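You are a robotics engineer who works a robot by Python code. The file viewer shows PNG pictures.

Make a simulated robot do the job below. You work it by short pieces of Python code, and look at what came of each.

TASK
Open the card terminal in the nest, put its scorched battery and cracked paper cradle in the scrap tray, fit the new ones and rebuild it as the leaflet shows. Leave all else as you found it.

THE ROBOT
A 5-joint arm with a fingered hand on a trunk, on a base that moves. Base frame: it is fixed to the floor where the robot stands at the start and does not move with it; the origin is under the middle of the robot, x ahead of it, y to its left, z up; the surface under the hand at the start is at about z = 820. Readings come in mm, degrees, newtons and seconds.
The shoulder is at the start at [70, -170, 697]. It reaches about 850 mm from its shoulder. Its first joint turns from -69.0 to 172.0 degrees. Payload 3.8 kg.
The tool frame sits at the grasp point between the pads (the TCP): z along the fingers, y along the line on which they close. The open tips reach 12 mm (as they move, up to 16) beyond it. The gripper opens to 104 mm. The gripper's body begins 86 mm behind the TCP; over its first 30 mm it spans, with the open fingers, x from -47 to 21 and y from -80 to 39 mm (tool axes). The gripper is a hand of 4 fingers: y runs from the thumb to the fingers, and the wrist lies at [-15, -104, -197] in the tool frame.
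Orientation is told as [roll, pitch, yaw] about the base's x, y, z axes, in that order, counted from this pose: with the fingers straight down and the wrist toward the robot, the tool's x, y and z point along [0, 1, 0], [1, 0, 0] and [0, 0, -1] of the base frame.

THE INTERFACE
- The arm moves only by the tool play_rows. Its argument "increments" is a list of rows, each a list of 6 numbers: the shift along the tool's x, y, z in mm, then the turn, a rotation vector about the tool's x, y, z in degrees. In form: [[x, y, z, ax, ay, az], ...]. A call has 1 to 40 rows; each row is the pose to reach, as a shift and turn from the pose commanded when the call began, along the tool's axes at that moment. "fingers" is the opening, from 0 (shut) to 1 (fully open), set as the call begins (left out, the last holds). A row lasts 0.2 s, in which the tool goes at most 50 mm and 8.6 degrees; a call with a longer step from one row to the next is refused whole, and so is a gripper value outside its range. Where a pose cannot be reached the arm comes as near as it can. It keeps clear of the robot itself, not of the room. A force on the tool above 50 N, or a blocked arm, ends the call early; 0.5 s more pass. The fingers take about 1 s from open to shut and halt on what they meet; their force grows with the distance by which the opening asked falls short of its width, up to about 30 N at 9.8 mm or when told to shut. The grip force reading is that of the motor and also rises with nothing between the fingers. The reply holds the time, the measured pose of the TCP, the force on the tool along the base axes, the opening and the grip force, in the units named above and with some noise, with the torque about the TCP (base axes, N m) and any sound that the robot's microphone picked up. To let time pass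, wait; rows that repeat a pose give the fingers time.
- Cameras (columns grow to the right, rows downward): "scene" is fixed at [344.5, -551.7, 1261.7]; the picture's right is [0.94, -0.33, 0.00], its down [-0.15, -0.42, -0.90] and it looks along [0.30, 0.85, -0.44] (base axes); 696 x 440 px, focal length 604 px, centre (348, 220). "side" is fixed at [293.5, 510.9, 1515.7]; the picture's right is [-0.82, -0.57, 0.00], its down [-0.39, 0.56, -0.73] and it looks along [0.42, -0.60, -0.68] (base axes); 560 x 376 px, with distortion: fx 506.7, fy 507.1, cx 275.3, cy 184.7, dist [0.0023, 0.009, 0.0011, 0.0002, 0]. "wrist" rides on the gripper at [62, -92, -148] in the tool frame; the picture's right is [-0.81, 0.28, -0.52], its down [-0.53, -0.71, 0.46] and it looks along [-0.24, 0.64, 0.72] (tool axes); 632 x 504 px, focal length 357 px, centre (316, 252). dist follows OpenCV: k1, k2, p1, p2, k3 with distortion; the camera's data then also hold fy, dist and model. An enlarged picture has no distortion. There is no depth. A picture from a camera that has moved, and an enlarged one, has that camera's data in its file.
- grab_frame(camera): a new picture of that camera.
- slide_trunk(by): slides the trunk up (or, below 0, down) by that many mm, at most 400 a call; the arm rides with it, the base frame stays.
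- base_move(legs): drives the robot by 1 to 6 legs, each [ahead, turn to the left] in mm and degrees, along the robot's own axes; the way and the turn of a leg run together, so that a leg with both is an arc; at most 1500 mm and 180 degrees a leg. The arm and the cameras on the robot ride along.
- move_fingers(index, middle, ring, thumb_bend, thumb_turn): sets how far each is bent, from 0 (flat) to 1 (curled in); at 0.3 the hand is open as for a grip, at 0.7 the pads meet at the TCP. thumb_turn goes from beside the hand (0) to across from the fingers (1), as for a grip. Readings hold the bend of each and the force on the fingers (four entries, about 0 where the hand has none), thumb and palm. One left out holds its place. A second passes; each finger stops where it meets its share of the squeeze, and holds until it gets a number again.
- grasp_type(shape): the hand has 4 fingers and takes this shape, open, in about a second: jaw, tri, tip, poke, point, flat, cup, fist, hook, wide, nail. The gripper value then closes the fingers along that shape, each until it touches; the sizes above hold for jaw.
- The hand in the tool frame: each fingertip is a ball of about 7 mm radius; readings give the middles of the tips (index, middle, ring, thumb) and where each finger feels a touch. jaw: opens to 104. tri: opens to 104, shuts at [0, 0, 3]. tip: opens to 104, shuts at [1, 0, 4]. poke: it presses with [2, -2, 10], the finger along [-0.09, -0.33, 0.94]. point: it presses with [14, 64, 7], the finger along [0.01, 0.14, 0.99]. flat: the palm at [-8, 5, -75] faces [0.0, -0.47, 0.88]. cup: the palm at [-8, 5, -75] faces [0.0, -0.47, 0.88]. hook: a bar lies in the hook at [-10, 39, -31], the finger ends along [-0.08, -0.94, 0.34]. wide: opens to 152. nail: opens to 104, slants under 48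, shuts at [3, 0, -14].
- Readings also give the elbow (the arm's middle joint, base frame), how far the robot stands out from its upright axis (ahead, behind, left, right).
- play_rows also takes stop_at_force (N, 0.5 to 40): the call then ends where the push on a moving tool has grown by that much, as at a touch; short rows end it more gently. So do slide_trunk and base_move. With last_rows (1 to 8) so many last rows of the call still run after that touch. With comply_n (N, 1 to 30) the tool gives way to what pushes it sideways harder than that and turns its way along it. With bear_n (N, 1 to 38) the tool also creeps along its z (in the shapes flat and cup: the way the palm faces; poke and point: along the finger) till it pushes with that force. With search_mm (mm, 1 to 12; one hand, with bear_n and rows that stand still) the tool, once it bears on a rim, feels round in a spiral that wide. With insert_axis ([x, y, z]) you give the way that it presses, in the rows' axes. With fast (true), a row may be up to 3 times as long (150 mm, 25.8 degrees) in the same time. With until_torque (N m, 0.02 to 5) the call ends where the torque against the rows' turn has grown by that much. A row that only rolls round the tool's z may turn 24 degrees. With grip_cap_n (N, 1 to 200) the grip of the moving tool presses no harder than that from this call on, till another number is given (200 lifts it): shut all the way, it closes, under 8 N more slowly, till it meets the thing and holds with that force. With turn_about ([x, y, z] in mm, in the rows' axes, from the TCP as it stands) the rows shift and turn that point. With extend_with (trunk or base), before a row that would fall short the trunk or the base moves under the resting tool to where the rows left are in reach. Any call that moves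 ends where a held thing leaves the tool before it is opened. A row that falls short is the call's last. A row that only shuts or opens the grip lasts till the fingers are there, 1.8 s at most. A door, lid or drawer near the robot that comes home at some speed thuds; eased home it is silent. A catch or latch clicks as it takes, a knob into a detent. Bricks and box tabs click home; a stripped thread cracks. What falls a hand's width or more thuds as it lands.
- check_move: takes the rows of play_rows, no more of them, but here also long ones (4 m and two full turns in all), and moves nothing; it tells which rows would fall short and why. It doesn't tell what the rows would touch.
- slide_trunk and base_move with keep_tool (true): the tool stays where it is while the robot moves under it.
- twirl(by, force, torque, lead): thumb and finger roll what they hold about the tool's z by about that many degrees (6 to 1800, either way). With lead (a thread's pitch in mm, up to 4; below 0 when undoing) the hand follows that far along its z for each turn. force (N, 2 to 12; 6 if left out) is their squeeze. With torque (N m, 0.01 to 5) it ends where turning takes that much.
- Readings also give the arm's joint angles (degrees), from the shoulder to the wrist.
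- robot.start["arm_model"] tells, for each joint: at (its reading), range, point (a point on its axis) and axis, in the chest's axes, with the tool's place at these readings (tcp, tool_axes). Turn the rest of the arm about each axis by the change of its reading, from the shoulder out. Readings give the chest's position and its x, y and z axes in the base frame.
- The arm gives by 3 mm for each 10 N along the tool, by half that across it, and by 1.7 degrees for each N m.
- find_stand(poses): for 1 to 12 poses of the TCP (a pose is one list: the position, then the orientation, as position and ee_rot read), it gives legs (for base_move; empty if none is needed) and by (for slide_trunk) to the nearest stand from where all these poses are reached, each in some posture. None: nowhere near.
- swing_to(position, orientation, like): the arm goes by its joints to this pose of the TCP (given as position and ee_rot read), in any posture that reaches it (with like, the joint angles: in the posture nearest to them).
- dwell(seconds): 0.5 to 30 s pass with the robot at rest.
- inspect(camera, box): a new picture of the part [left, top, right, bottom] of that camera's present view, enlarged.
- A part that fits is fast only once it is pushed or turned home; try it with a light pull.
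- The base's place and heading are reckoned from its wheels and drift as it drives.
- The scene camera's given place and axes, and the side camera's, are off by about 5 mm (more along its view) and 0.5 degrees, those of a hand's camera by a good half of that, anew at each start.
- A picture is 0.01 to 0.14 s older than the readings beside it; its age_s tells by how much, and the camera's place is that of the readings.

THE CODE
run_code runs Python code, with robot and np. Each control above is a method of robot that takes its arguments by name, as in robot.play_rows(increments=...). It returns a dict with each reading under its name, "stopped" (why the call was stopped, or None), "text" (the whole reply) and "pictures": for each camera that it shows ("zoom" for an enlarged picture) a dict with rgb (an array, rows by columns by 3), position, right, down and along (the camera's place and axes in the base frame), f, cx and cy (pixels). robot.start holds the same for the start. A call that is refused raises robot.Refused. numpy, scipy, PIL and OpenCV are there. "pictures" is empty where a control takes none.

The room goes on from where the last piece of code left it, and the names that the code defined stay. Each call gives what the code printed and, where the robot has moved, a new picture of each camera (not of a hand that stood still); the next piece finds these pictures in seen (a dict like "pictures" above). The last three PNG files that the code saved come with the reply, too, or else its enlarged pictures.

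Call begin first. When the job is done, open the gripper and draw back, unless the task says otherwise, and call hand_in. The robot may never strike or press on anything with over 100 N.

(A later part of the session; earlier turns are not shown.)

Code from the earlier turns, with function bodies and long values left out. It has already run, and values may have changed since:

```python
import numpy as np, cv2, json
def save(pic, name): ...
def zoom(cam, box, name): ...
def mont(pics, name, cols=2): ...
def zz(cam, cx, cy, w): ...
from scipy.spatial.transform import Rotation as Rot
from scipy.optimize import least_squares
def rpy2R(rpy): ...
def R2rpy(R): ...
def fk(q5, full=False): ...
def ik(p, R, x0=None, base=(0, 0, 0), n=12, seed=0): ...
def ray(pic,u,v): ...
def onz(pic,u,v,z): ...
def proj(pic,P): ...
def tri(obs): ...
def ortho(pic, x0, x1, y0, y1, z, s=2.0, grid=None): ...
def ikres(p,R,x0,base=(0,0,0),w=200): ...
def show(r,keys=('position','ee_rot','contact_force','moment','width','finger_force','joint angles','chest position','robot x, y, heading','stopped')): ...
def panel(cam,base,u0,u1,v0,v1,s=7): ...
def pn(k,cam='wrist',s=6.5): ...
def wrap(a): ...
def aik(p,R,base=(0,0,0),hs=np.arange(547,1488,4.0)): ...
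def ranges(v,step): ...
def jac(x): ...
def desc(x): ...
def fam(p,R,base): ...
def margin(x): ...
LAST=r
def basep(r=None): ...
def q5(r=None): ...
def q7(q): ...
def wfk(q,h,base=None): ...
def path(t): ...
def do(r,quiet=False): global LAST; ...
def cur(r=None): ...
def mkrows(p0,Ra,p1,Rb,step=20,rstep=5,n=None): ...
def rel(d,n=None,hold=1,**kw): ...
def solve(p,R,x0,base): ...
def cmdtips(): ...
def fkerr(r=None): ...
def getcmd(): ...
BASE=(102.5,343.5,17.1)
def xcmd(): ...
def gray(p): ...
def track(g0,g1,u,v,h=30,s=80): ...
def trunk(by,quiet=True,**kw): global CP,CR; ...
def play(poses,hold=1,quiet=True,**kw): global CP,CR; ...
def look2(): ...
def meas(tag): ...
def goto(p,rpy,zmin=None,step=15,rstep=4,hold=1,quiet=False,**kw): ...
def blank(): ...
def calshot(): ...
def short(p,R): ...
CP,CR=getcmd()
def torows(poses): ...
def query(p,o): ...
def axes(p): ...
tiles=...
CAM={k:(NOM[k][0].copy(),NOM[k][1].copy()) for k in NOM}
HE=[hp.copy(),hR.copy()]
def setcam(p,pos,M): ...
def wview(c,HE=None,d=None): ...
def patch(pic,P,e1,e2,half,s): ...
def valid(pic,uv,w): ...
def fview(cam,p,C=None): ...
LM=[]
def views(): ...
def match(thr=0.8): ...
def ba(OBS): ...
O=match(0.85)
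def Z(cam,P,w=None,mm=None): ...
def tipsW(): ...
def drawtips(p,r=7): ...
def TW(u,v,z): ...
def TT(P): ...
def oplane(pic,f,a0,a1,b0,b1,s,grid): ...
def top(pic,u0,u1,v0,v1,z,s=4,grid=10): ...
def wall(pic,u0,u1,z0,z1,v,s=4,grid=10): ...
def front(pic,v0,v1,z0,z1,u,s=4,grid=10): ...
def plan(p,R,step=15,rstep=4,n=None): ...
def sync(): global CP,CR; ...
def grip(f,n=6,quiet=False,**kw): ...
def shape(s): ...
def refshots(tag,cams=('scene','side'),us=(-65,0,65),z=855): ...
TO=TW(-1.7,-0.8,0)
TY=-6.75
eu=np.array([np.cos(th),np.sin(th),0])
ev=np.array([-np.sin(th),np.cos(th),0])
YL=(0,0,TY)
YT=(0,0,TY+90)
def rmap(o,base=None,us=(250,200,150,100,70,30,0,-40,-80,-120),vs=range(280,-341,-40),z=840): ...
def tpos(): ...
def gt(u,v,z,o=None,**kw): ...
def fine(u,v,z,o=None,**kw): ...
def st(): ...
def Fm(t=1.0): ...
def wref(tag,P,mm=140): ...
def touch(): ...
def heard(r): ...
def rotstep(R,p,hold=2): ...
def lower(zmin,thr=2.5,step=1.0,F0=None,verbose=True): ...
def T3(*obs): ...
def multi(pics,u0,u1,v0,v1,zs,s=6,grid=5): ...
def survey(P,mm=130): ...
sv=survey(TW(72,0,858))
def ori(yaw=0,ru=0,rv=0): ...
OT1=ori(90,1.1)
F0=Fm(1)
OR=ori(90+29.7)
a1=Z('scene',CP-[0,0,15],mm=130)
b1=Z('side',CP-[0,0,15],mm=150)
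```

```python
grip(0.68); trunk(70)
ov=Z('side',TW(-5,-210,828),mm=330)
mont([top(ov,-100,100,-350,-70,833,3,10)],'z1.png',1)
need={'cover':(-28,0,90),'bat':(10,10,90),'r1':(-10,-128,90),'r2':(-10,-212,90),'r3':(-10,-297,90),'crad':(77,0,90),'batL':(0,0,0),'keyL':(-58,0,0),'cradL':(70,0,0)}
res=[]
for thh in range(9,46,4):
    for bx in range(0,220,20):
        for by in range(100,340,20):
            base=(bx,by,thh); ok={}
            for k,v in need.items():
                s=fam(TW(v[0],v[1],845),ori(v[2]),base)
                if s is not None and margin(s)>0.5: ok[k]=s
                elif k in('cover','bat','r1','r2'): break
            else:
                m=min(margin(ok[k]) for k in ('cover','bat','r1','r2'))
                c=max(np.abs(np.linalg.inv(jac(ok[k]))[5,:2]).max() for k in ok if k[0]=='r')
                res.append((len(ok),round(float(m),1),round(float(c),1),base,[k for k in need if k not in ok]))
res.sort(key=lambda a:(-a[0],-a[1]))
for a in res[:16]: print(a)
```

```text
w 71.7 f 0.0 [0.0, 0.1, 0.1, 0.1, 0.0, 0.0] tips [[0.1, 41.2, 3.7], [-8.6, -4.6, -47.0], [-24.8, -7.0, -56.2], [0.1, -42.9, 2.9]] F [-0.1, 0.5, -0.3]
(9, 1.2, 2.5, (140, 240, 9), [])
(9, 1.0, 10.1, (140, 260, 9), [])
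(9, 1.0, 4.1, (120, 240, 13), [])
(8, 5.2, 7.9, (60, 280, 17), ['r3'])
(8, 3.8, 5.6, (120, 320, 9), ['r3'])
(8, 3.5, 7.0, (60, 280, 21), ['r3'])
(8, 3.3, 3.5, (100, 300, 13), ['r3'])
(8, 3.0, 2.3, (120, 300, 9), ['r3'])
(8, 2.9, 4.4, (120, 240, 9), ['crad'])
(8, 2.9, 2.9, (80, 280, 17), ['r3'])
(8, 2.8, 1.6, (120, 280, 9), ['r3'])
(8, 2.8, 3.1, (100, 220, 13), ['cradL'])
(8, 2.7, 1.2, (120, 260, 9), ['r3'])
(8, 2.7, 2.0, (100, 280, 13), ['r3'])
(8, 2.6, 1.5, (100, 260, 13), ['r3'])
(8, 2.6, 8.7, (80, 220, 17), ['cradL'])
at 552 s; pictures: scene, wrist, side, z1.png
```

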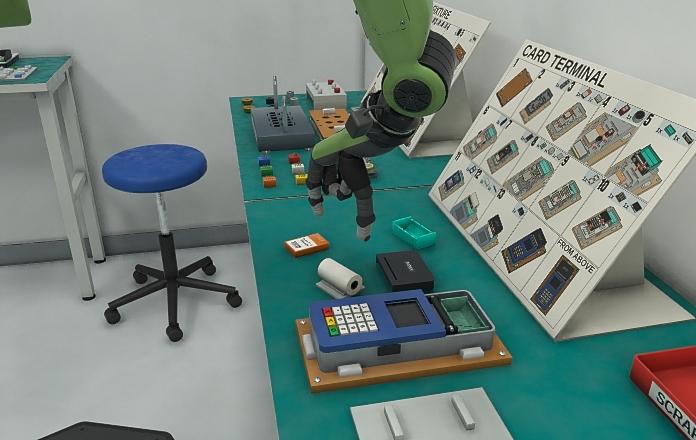

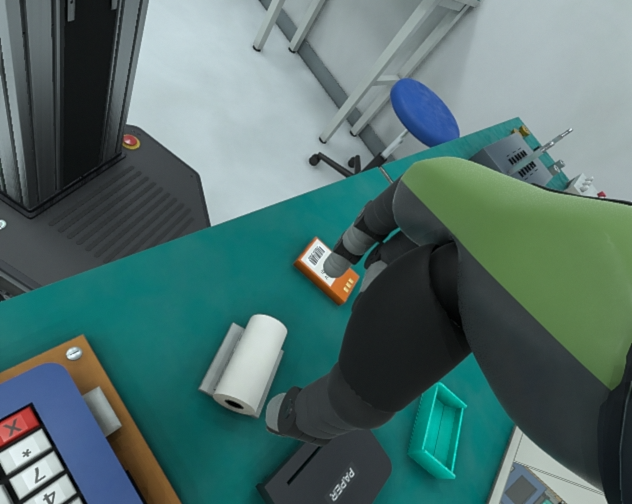

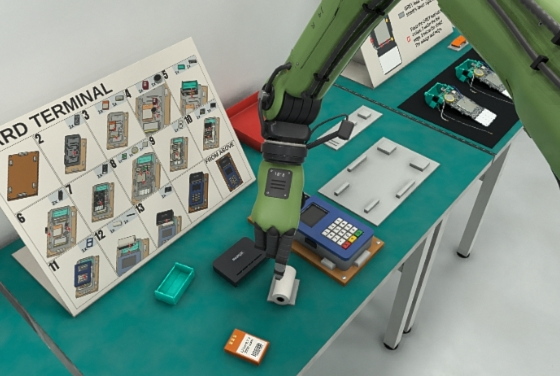

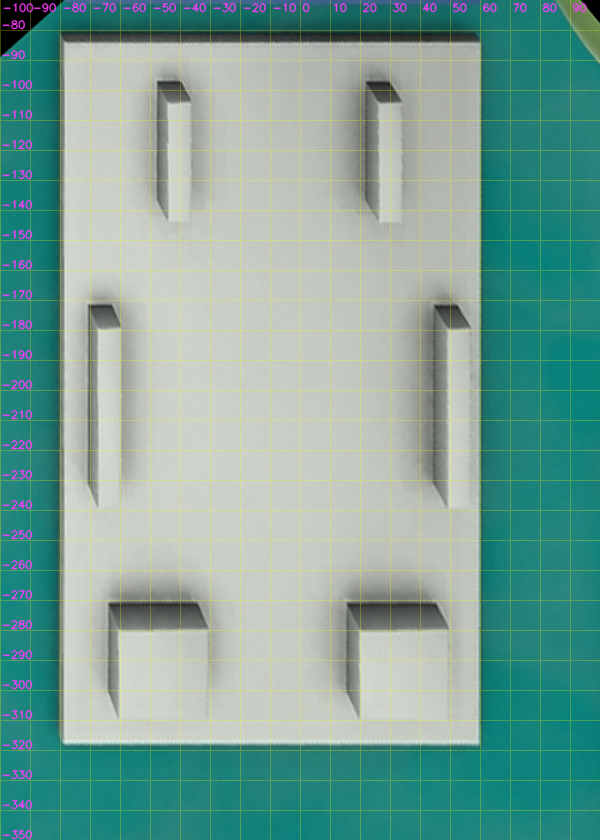

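```python
LMS=[L for L in LM[:-12]]+[LM[-10]]+LM[-3:]   # leaflet, battery label, nest screws
def makerefs():
    for L in LMS:
        L['ref']=None
        for vid,pic in [('scene',fview('scene',p)) for p in tiles['scene']]+[('side',fview('side',p)) for p in tiles['side']]:
            T,uv=patch(pic,L['P'],L['e1'],L['e2'],L['half'],L['s'])
            if valid(pic,uv,False) and any(o[0]==[id(x) for x in LM].index(id(L)) and o[1]==vid for o in O):
                L['ref']=cv2.GaussianBlur(T,(0,0),1.0); break
makerefs(); print(sum(L['ref'] is not None for L in LMS),len(LMS))
def wshot():
    do(robot.dwell(seconds=0.5),True)
    w=robot.grab_frame(camera='wrist')['pictures']['wrist']
    Rw=Rot.from_matrix([CR,cur()[1],cur()[1]]).mean().as_matrix(); pw=0.6*CP+0.4*cur()[0]
    p=setcam(w,pw+Rw@HE[0],Rw@HE[1]); p['_g']=gray(p); return p
def reframe(dx,dy,dth,dz=0):
    global TO,TY,eu,ev,YL,YT
    Rz=Rot.from_euler('z',dth,degrees=True).as_matrix(); c=TO.copy(); f=lambda P: Rz@(P-c)+c+[dx,dy,dz]
    for k in CAM: CAM[k]=(f(CAM[k][0]),Rz@CAM[k][1])
    for L in LM: L['P']=f(L['P']); L['e1']=Rz@L['e1']; L['e2']=Rz@L['e2']
    TO=f(TO); TY+=dth; eu=Rz@eu; ev=Rz@ev; YL=(0,0,TY); YT=(0,0,TY+90)
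def register(shots,srch=14,apply=True):
    ob=[]
    for pic in shots:
        for L in LMS:
            if L['ref'] is None or (L['P']-pic['position'])@pic['along']<50: continue
            T,uv=patch(pic,L['P'],L['e1'],L['e2'],L['half'],L['s'])
            if not valid(pic,uv,True): continue
            I=cv2.GaussianBlur(patch(pic,L['P'],L['e1'],L['e2'],L['half']+srch,L['s'])[0],(0,0),1.0)
            m=cv2.matchTemplate(I,L['ref'],cv2.TM_CCOEFF_NORMED); _,mx,_,(a,b)=cv2.minMaxLoc(m)
            if mx<0.83 or not(0<a<m.shape[1]-1 and 0<b<m.shape[0]-1): continue
            sub=lambda a,b,c: 0.5*(a-c)/(a-2*b+c)
            da=(a+sub(*m[b,a-1:a+2]))/L['s']-srch; db=(b+sub(*m[b-1:b+2,a]))/L['s']-srch
            ob.append((pic,L['P'],proj(pic,L['P']+da*L['e1']+db*L['e2'])))
    def res(x):
        Rz=Rot.from_euler('z',x[2],degrees=True).as_matrix()
        return np.concatenate([proj(p,Rz@(P-TO)+TO+[x[0],x[1],0])-uv for p,P,uv in ob])
    r=least_squares(res,np.zeros(3),loss='soft_l1',f_scale=0.5)
    print('register n',len(ob),'dx,dy,dth',r.x,'median px',np.median(np.abs(r.fun)).round(2))
    if apply: reframe(*r.x)
    return r.x
def setbase():
    global BASE
    v=[]
    for i in range(1):
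        v.append(basep())
    rb=LAST['robot x, y, heading']; BASE=(rb[0]-1.2,rb[1]+1.2,float(np.mean(v,0)[2])); print('BASE',BASE,v)
def regposes():
    sh=[]
    for u,v,z,yw in ((0,-70,950,0),(-10,-20,950,25),(20,-40,950,60)):
        gt(u,v,z,ori(yw),zmin=935); sync(); sh.append(wshot())
    return sh
gt(-10,20,1000,ori(45),zmin=930); sync()
register([wshot()],apply=False)
def drive(tx,ty,tt,mid):
    bx,by,bt=LAST['robot x, y, heading']
    A=np.array([[np.cos(np.radians(mid)),np.cos(np.radians(tt))],[np.sin(np.radians(mid)),np.sin(np.radians(tt))]])
    d=np.linalg.solve(A,[tx-bx,ty-by]); print('legs',d)
    r=do(robot.base_move(legs=[[0,float(mid-bt)],[float(d[0]),0],[0,float(tt-mid)],[float(d[1]),0]]))
    setbase(); sync(); return r
drive(132,238,10,55); st()
```

```text
50 58
register n 23 dx,dy,dth [1.63 0.39 0.12] median px 0.2
legs [-152.21  117.39]
position [563.7, -176.1, 1000.6] | ee_rot [0.0, -0.1, 31.1] | contact_force [-0.3, 0.2, 0.2] | moment [0.01, -0.03, -0.03] | width 71.7 | finger_force 0.1 | joint [-54.3, 92.7, 0.0, 90.7, 0.0, 11.9, 75.7] | chest [126.0, 238.7, 1440.9] | robot [127.6, 238.8, 9.9] | stopped None
BASE (126.39999999999999, 240.0, 9.938943976595574) [(126.0, 238.7, np.float64(9.938943976595574))]
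T cmd [ -12.06 -144.31  999.56] [ 0.13 -0.01 31.05] read [ -14.37 -145.09 1000.6 ] [0.0, -0.1, 31.1] F [-0.3, 0.2, 0.2] w 71.7
at 567 s; pictures: scene, wrist, side
```

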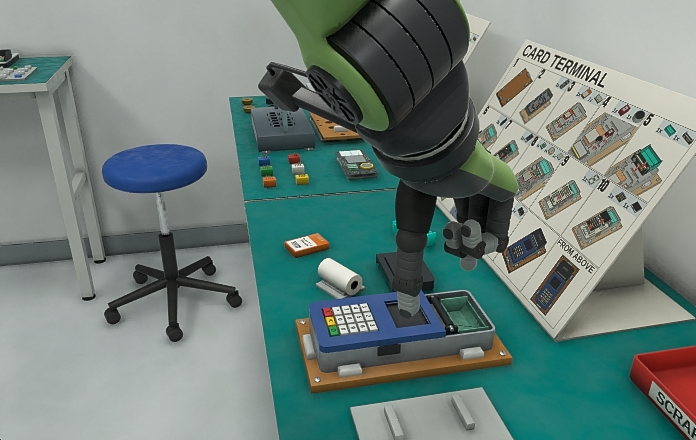

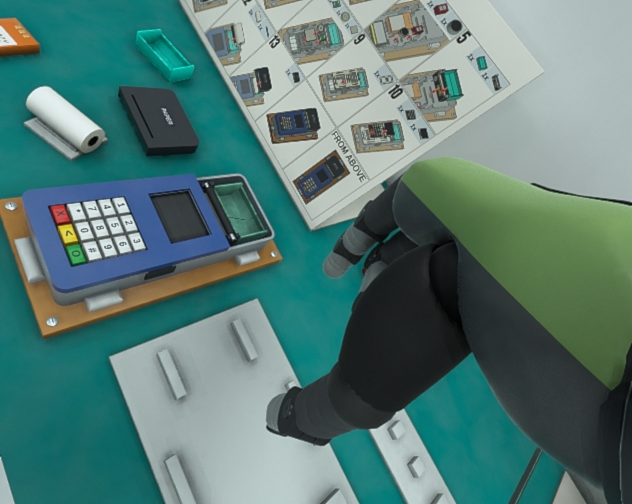

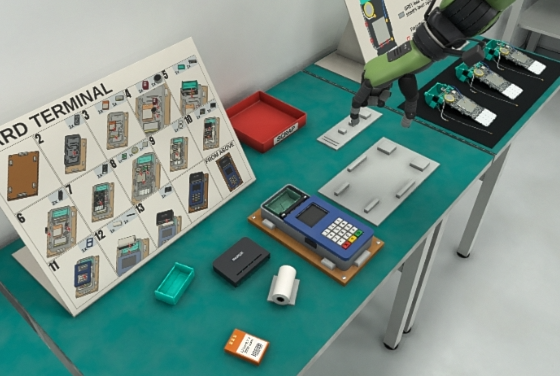

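```python
def regposes(ps=((0,-90,950,0),(-10,-50,940,25),(10,-70,950,55),(20,-110,950,40))):
    global BASE
    sh=[]; b=[]
    for u,v,z,yw in ps:
        gt(u,v,z,ori(yw),zmin=935); b.append(basep()); sync(); sh.append(wshot()); b.append(basep())
    BASE=tuple(float(a) for a in np.mean(b,0)); print('BASE',BASE)
    return sh
sh=regposes(); register(sh); register(sh,srch=4)
for s in sh: register([s],srch=4,apply=False)
w1=Z('wrist',TW(0,0,860),mm=300); a1=Z('scene',TW(0,0,860),mm=270); b1=Z('side',TW(0,0,860),mm=270)
mont([top(w1,-110,110,-50,50,866.4,4.5),top(b1,-110,110,-50,50,866.4,4.5)],'z1.png',1)
rmap(ori_:=R2rpy(ori(90)),us=(100,70,30,0,-20,-40,-80),vs=range(160,-341,-40))
```

```text
BASE (129.3625, 238.72499999999997, 9.962507760373457)
register n 68 dx,dy,dth [0.37 2.55 0.46] median px 0.29
register n 68 dx,dy,dth [ 0.15 -0.07  0.02] median px 0.31
register n 7 dx,dy,dth [-0.1   1.1  -0.25] median px 0.08
register n 18 dx,dy,dth [ 0.27  0.23 -0.23] median px 0.19
register n 24 dx,dy,dth [-0.64  0.56 -0.08] median px 0.07
register n 19 dx,dy,dth [ 0.69  0.91 -0.1 ] median px 0.21
   u\v   160   120    80    40     0   -40   -80  -120  -160  -200  -240  -280  -320
   100     .     .     .     .     .  1005  1030  1024     .     .     .     .     .
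    70     .     .     .     .  1067  1099  1112  1112  1097  1057     .     .     .
    30     .     .  1024  1105  1144  1166  1177  1179  1171  1151  1111     .     .
     0     .     .  1096  1150  1182  1202  1212  1215  1209  1194  1166  1114     .
   -20     .  1025  1126  1173  1202  1221  1232  1235  1230  1217  1193  1152  1052
   -40     .  1072  1149  1192  1220  1239  1249  1252  1248     .     .     .     .
   -80     .  1124  1184  1223  1249  1267  1277     .     .     .     .     .     .
at 581 s; pictures: scene, wrist, side, z1.png
```

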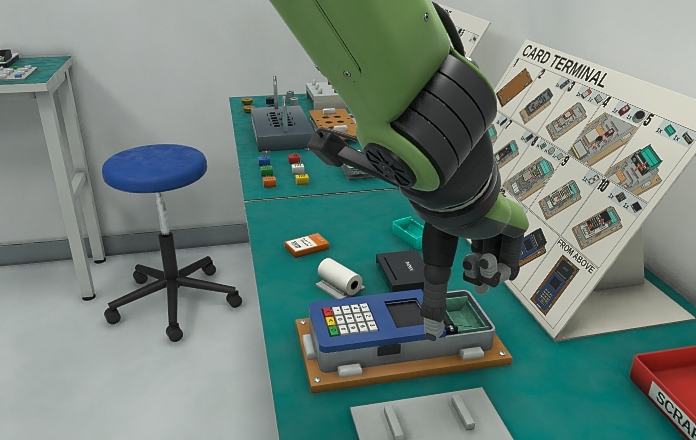

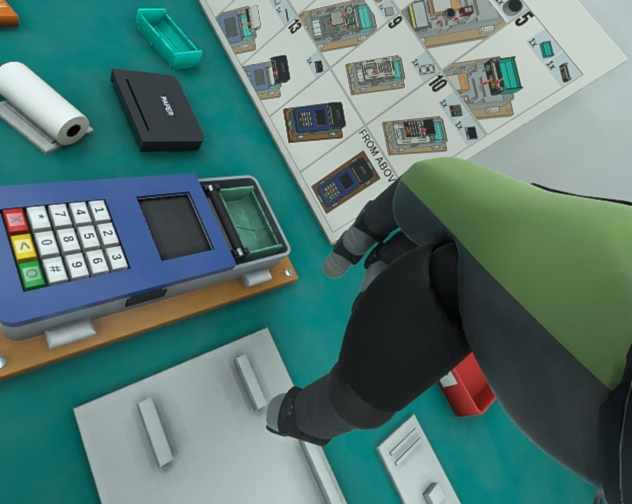

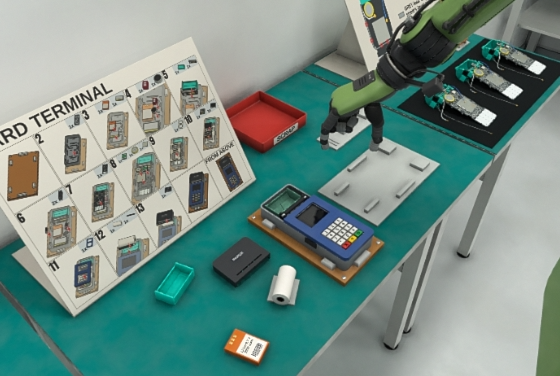

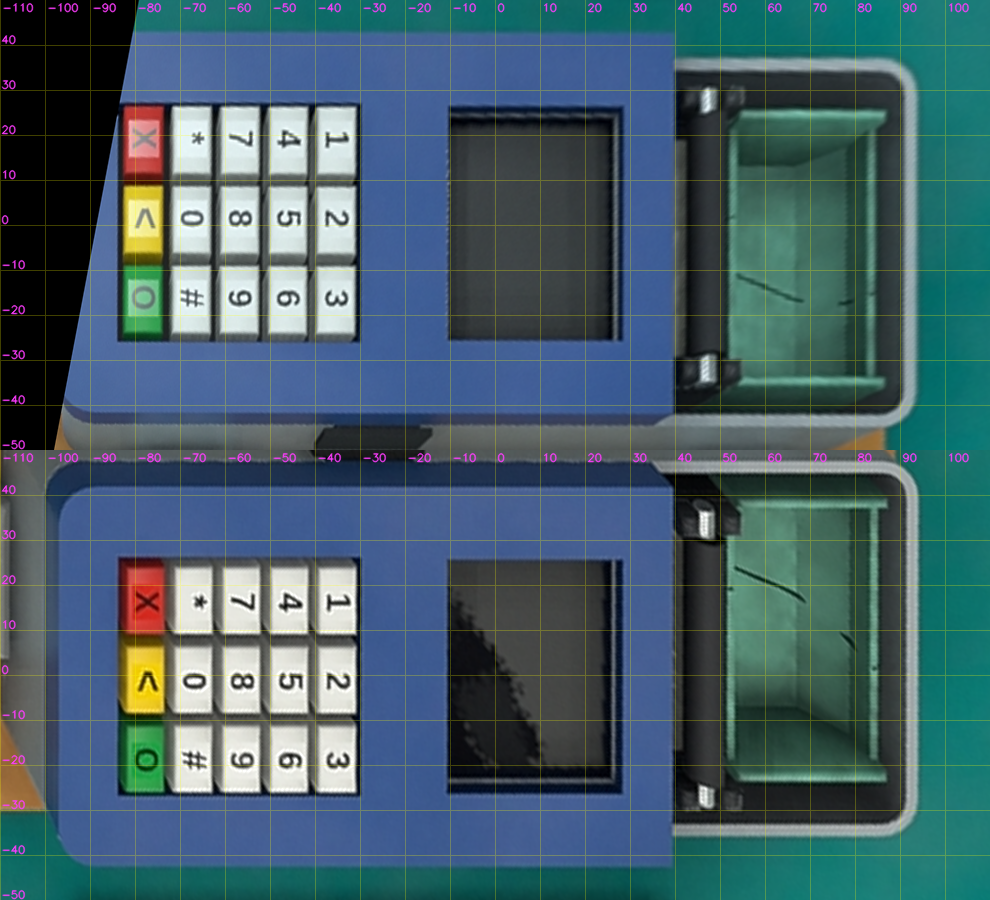

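```python
shape('tri'); grip(1,quiet=True)
OT=ori(90,0.7)
fine(-28,0,890,OT,zmin=915)
trunk(865.8-CP[2],stop_at_force=4); st()
grip(0,grip_cap_n=20); print(Fm(1),LAST['moment'],touch())
g=wref('cover0',TW(-28,0,862),mm=180)
hs=heard(trunk(1.5)); print(Fm(1),LAST['moment'],touch())
hs+=heard(trunk(1.5)); print(Fm(1),LAST['moment'],touch())
s2=Z('scene',TW(0,0,855),mm=290); s3=Z('side',TW(0,0,855),mm=290)
mont([wall(s2,-120,120,820,885,-42,4.5),wall(s3,-120,120,820,885,42,4.5)],'z1.png',1)
```

```text
T cmd [-28.03  -0.11 890.24] [ 0.04 -0.7  83.72] read [-28.41   0.02 891.2 ] [0.0, -0.5, 83.8] F [-0.3, 0.1, 0.2] w 98.9 
T cmd [-28.03  -0.11 865.8 ] [ 0.04 -0.7  83.72] read [-28.61  -0.91 866.7 ] [0.0, -0.6, 83.8] F [0.0, -0.5, -0.3] w 98.9 
w 75.6 f 20.5 [9.6, 9.1, 0.0, 0.0, 20.8, 0.0] tips [[8.9, 47.3, 4.4], [-8.6, 48.5, 4.4], [-24.8, -4.7, -64.7], [0.1, -44.1, 3.2]] F [-0.3, -1.6, 0.6]
[ 0.1 -2.2  1.5] [-0.05, 0.04, 0.01]  [[8.7, 44.0, 4.5], [-9.5, 45.0, 4.0], -, [-0.2, -40.2, 3.4]]
[-0.6 -3.4 -0.7] [-0.04, 0.01, 0.03]  [[9.5, 43.3, 4.0], [-9.2, 43.5, 4.1], -, [0.0, -40.3, 2.5]]
[ 0.4 -1.9 -2.7] [-0.11, 0.02, 0.02]  [[9.1, 43.8, 3.8], [-9.0, 43.7, 3.8], -, [0.8, -39.9, 2.9]]
at 597 s; pictures: scene, wrist, side, z1.png
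```

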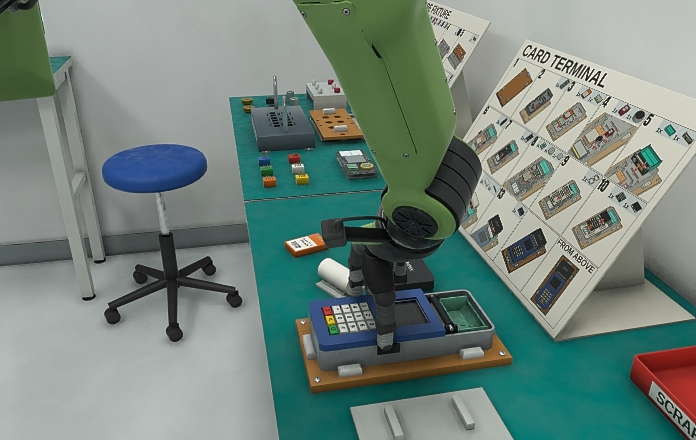

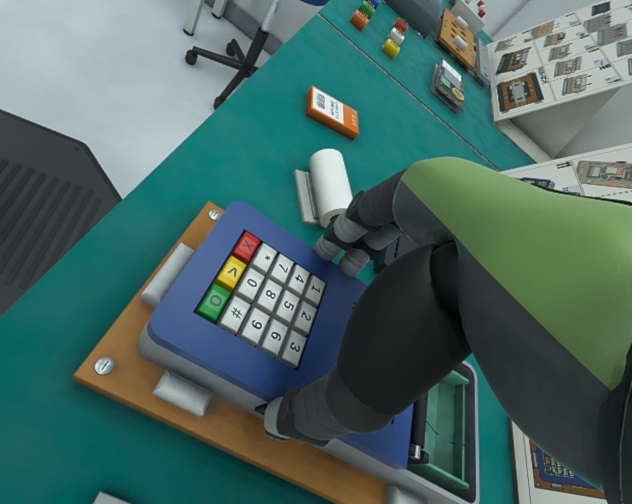

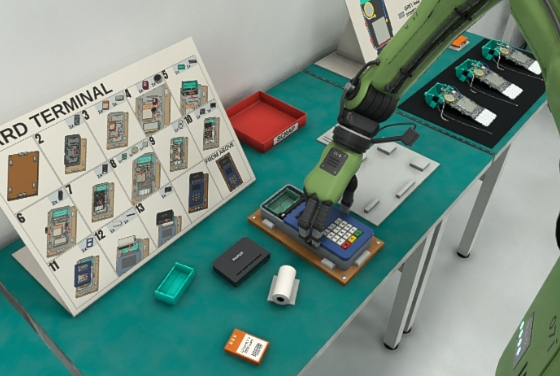

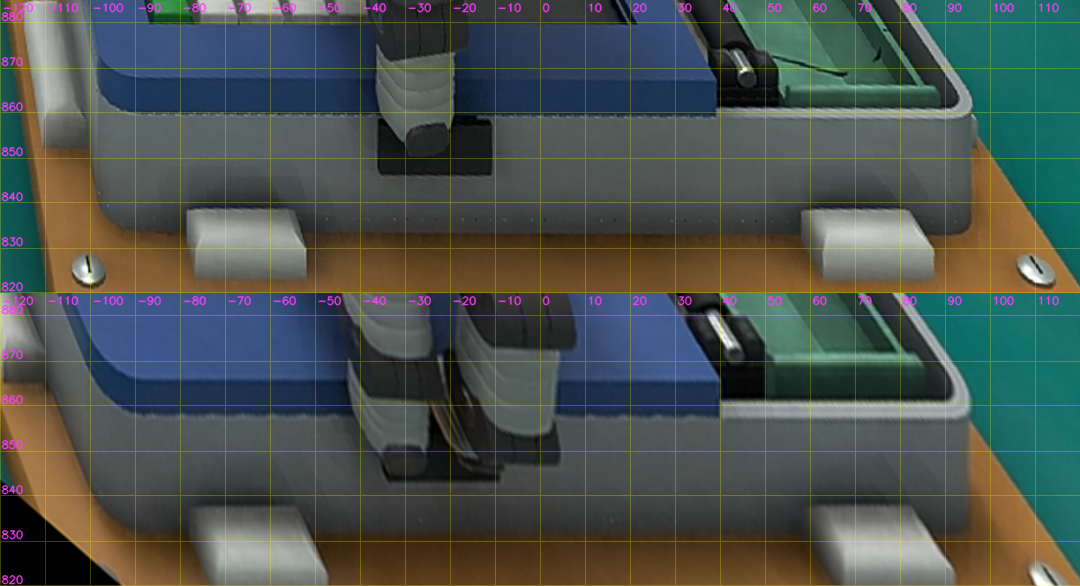

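```python
hs=heard(trunk(1.5)); print(Fm(1),LAST['moment'],touch())
pc=CP.copy()
if not hs:
  for dy in (0.5,1.0,1.5,2.0,2.5,3.0):
    hs=rotstep(ori(90+dy,0.7),pc); F=Fm(0.5)
    print(dy,F,LAST['moment'],LAST['ee_rot'],LAST['finger forces'],touch())
    if hs or heard(LAST) or abs(LAST['moment'][2])>0.7: break
s2=Z('scene',TW(0,0,855),mm=290); s3=Z('side',TW(0,0,855),mm=290)
mont([wall(s2,-120,120,820,885,-42,4.5),wall(s3,-120,120,820,885,42,4.5)],'z1.png',1)
```

```text
[ 0.8 -1.7 -3.1] [-0.06, -0.01, 0.04]  [[8.9, 44.4, 4.1], [-9.6, 44.5, 4.1], -, [1.5, -39.5, 3.3]]
0.5 [ 1.5 -1.8 -2.6] [-0.03, 0.01, -0.07] [0.1, -0.5, 84.3] [10.1, 9.1, 0.0, 0.0, 21.0, 0.1]  [[9.7, 43.6, 3.3], [-9.5, 43.5, 4.0], -, [1.2, -40.5, 2.7]]
1.0 [ 1.1 -1.4 -2. ] [-0.04, -0.01, -0.09] [0.2, -0.4, 84.4] [10.5, 9.2, 0.0, 0.0, 21.6, 0.0]  [[9.6, 43.8, 3.9], [-9.7, 43.6, 3.8], -, [1.2, -40.5, 3.3]]
1.5 [ 2.7 -1.5 -3. ] [-0.08, 0.02, -0.14] [0.0, -0.5, 84.8] [11.0, 9.2, 0.0, 0.0, 21.6, 0.1]  [[9.5, 43.8, 4.1], [-9.6, 44.7, 4.1], -, [1.7, -40.0, 3.5]]
2.0 [ 0.2 -2.5 -2.8] [-0.02, -0.01, -0.2] [0.0, -0.6, 85.5] [10.4, 9.2, 0.0, 0.1, 21.8, 0.0]  [[8.0, 44.1, 3.7], [-8.9, 43.3, 3.5], -, [1.3, -39.5, 3.5]]
2.5 [ 0.3 -3.5 -3.2] [-0.04, -0.01, -0.27] [0.1, -0.6, 85.6] [10.6, 9.3, 0.0, 0.0, 22.3, 0.1]  [[7.4, 44.2, 3.3], [-9.2, 42.9, 3.4], -, [-0.1, -40.8, 3.1]]
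   >> heard: pop
3.0 [-0.5 -2.1  0.2] [-0.06, 0.0, -0.22] [0.1, -0.4, 86.2] [9.7, 8.7, 0.1, 0.0, 20.5, 0.0]  [[9.0, 42.5, 4.6], [-7.8, 42.8, 4.6], -, [0.3, -41.4, 2.8]]
at 609 s; pictures: scene, wrist, side, z1.png
```

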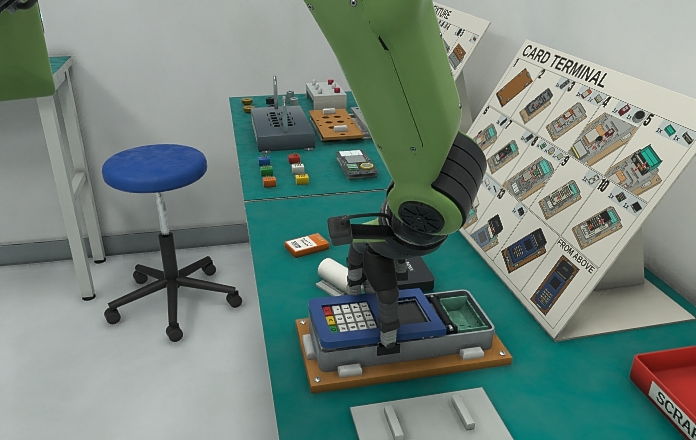

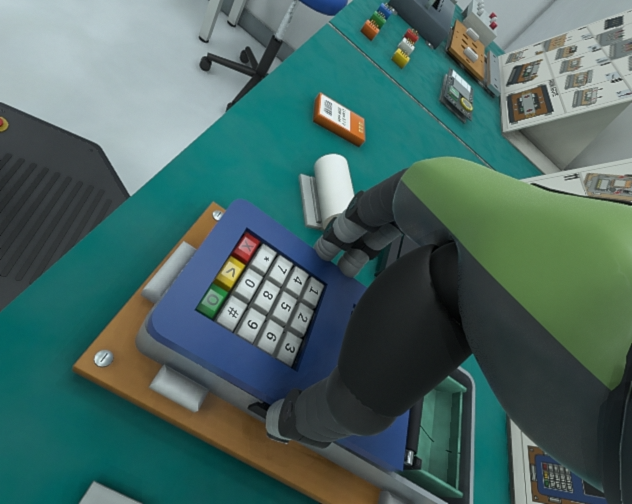

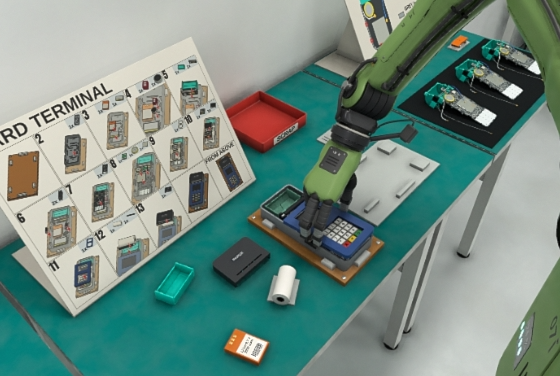

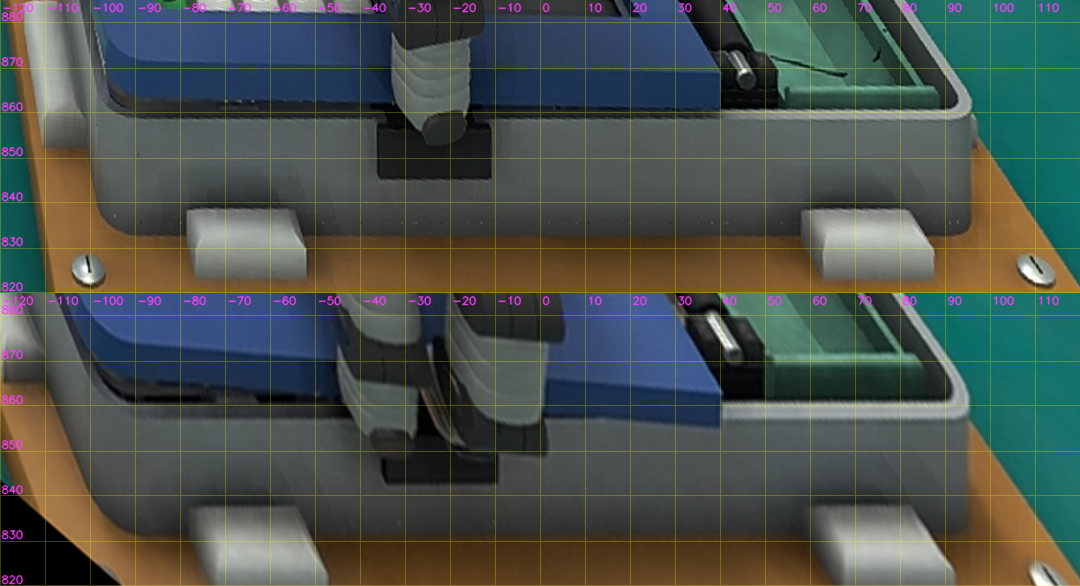

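```python
for dy in (2.0,1.0,0.3):
    rotstep(ori(90+dy,0.7),pc+[0,0,0.5]); print(dy,Fm(0.5),LAST['moment'])
trunk(4,stop_at_force=5); print(Fm(0.5),LAST['moment'])
trunk(22,stop_at_force=5); print(Fm(0.5),LAST['moment'],touch()); sync(); st()
g=wref('cover_up',TW(-28,0,872),mm=200)
s2=Z('scene',TW(-20,0,865),mm=220); s3=Z('side',TW(-20,0,865),mm=240)
mont([s2,s3],'z1.png')
```

```text
2.0 [-0.6 -2.1  0. ] [-0.03, 0.02, -0.03]
1.0 [ 0.3 -0.4  0.1] [-0.01, -0.03, 0.0]
0.3 [ 0.2  0.6 -0.7] [0.04, -0.04, -0.04]
[ 0.3  0.8 -0.8] [0.0, 0.0, -0.02]
[-1.   0.1 -0.5] [-0.02, 0.02, -0.02]  [[8.9, 43.0, 3.9], [-9.1, 42.7, 5.0], -, [-0.9, -42.0, 2.7]]
T cmd [-28.78   0.25 896.19] [-0.02 -0.71 84.02] read [-29.5  -0.1 897.8] [0.0, -0.8, 83.9] F [-1.0, 0.1, -0.5] w 75.0
at 619 s; pictures: scene, wrist, side, z1.png
```

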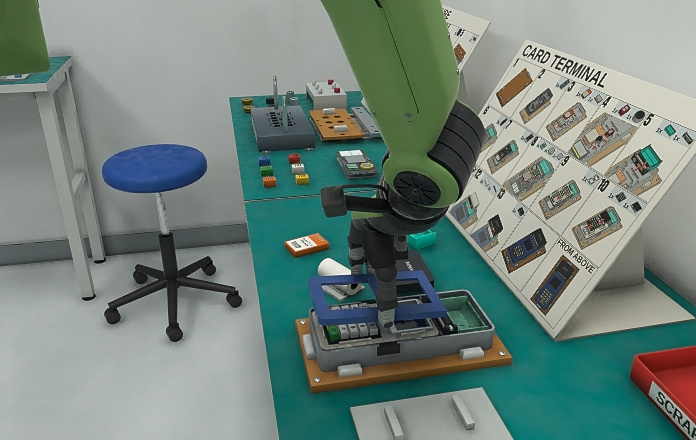

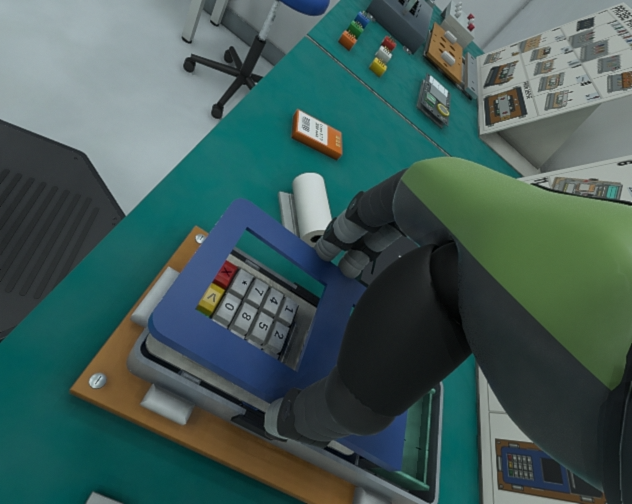

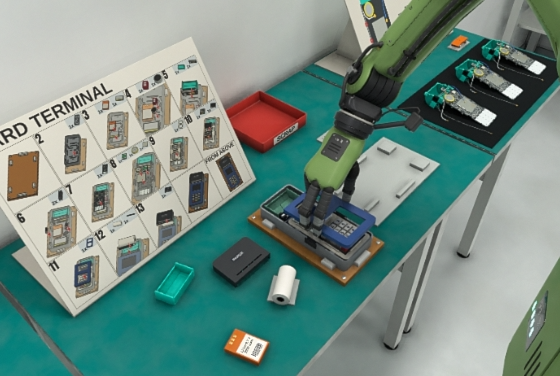

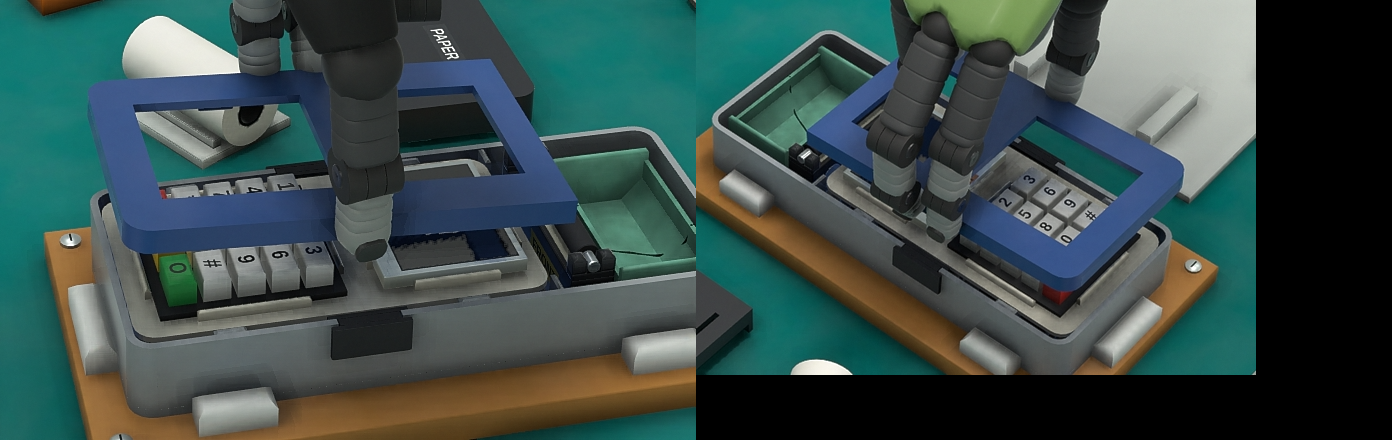

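```python
def zfit(pics,u,v,z0,half=10,rng=4,s=4,step=0.25):
    """height at which the patches of several views agree best"""
    best=[]
    for z in np.arange(z0-rng,z0+rng+1e-6,step):
        ps=[cv2.GaussianBlur(patch(p,TW(u,v,z),eu,ev,half,s)[0],(0,0),1.2) for p in pics]
        ps=[(p-p.mean())/(p.std()+1e-6) for p in ps]
        best.append((np.mean([(ps[i]*ps[j]).mean() for i in range(len(ps)) for j in range(i)]),z))
    return max(best)
a=Z('scene',TW(52,138,832),mm=130); b=Z('side',TW(52,138,832),mm=150)
print(zfit([a,b],56,138,839,half=12))
mont([top(b,10,95,85,190,839,4,10),wall(b,10,95,815,845,180,6,5),a['rgb']],'z1.png',3)
c=Z('scene',TW(-5,-120,828),mm=170); d=Z('side',TW(-5,-120,828),mm=170)
mont([top(c,-90,70,-150,-75,825.5,3.5,10),top(d,-90,70,-150,-75,825.5,3.5,10),top(c,-90,70,-150,-75,833,3.5,10),top(d,-90,70,-150,-75,833,3.5,10)],'z2.png',2)
```

```text
(np.float32(0.9709987), np.float64(839.25))
at 619 s; pictures: z2.png
```

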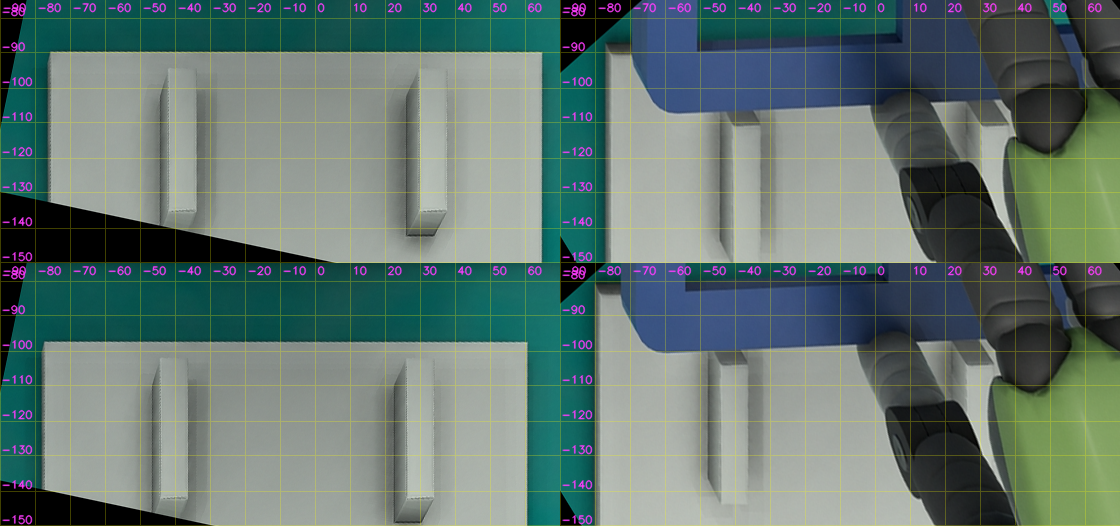

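```python
def yawed(R,d): return Rot.from_euler('z',d,degrees=True).as_matrix()@R
OC=yawed(OT,-90)
gt(20,-110,915,ori(60),zmin=915); fine(129,-142,880,OC,zmin=905); print(touch())
trunk(-38); a1=Z('side',CP,mm=220); w1=Z('wrist',CP,mm=220)
mont([a1,w1],'z1.png')
```

```text
position [666.5, -172.6, 935.4] | ee_rot [0.0, -0.2, 17.0] | contact_force [-0.2, -0.5, 0.1] | moment [0.03, -0.02, -0.01] | width 23.3 | finger_force 0.1 | joint [-51.6, 108.4, 0.0, 89.2, 0.0, 5.1, 102.9] | chest [128.2, 237.1, 1305.1] | robot [127.6, 238.8, 10.0] | stopped stopped in row 12: the held thing left the tool; the commanded pose is now the measured one
T cmd [ 131.5  -140.72  881.07] [-0.1  -0.62 -6.35] read [ 131.93 -140.81  880.3 ] [-0.1, -0.7, -6.1] F [0.1, 0.5, -0.4] w 0.0 
-
at 630 s; pictures: scene, wrist, side, z1.png
```

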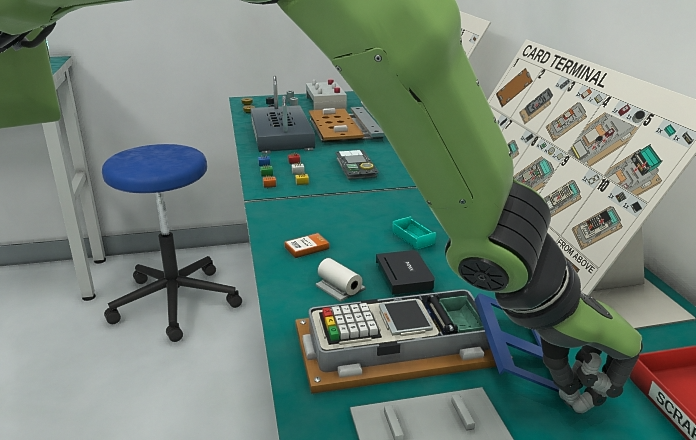

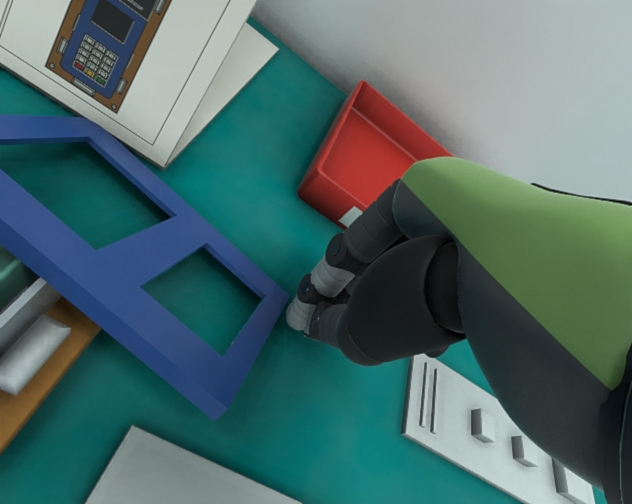

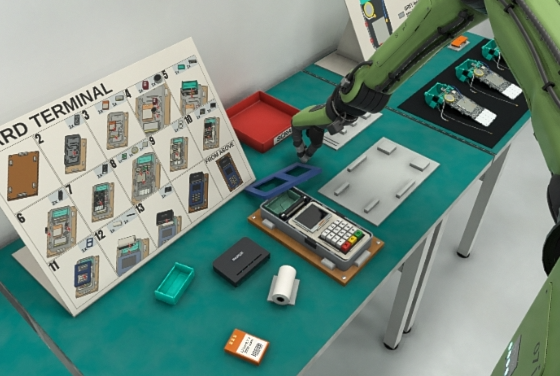

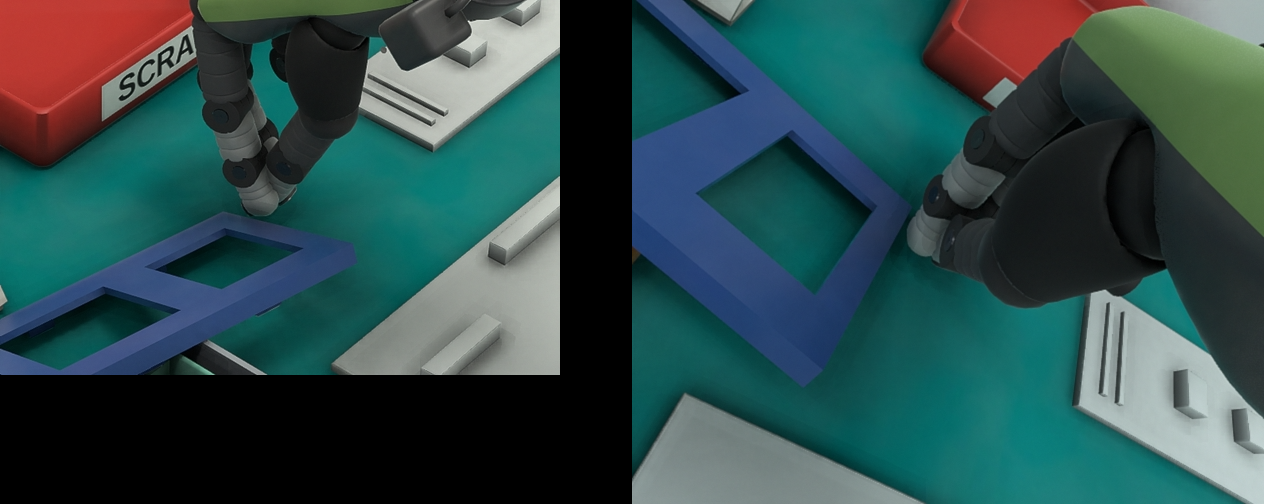

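```python
class Lost(Exception): pass
def do(r,quiet=False):
    global LAST
    LAST=r
    if not quiet or r.get('stopped'): show(r)
    for l in r['text'].split('\n'):
        if l.lower().startswith(('sound','heard','microphone')) or 'short' in l: print('   >>',l)
    if r.get('stopped') and 'left the tool' in r['stopped']:
        sync(); raise Lost(r['stopped'])
    return r
trunk(80); grip(0.6,quiet=True)
gt(70,-150,950,ori(10)); sync()
wv=Z('wrist',TW(110,-60,845),mm=200); bv=Z('side',TW(110,-60,845),mm=220)
gt(-10,-10,980,ori(30),zmin=950); sync()
av=Z('scene',TW(110,-60,845),mm=200)
mont([wv,av,bv],'z1.png',2)
```

```text
at 642 s; pictures: scene, wrist, side, z1.png
```

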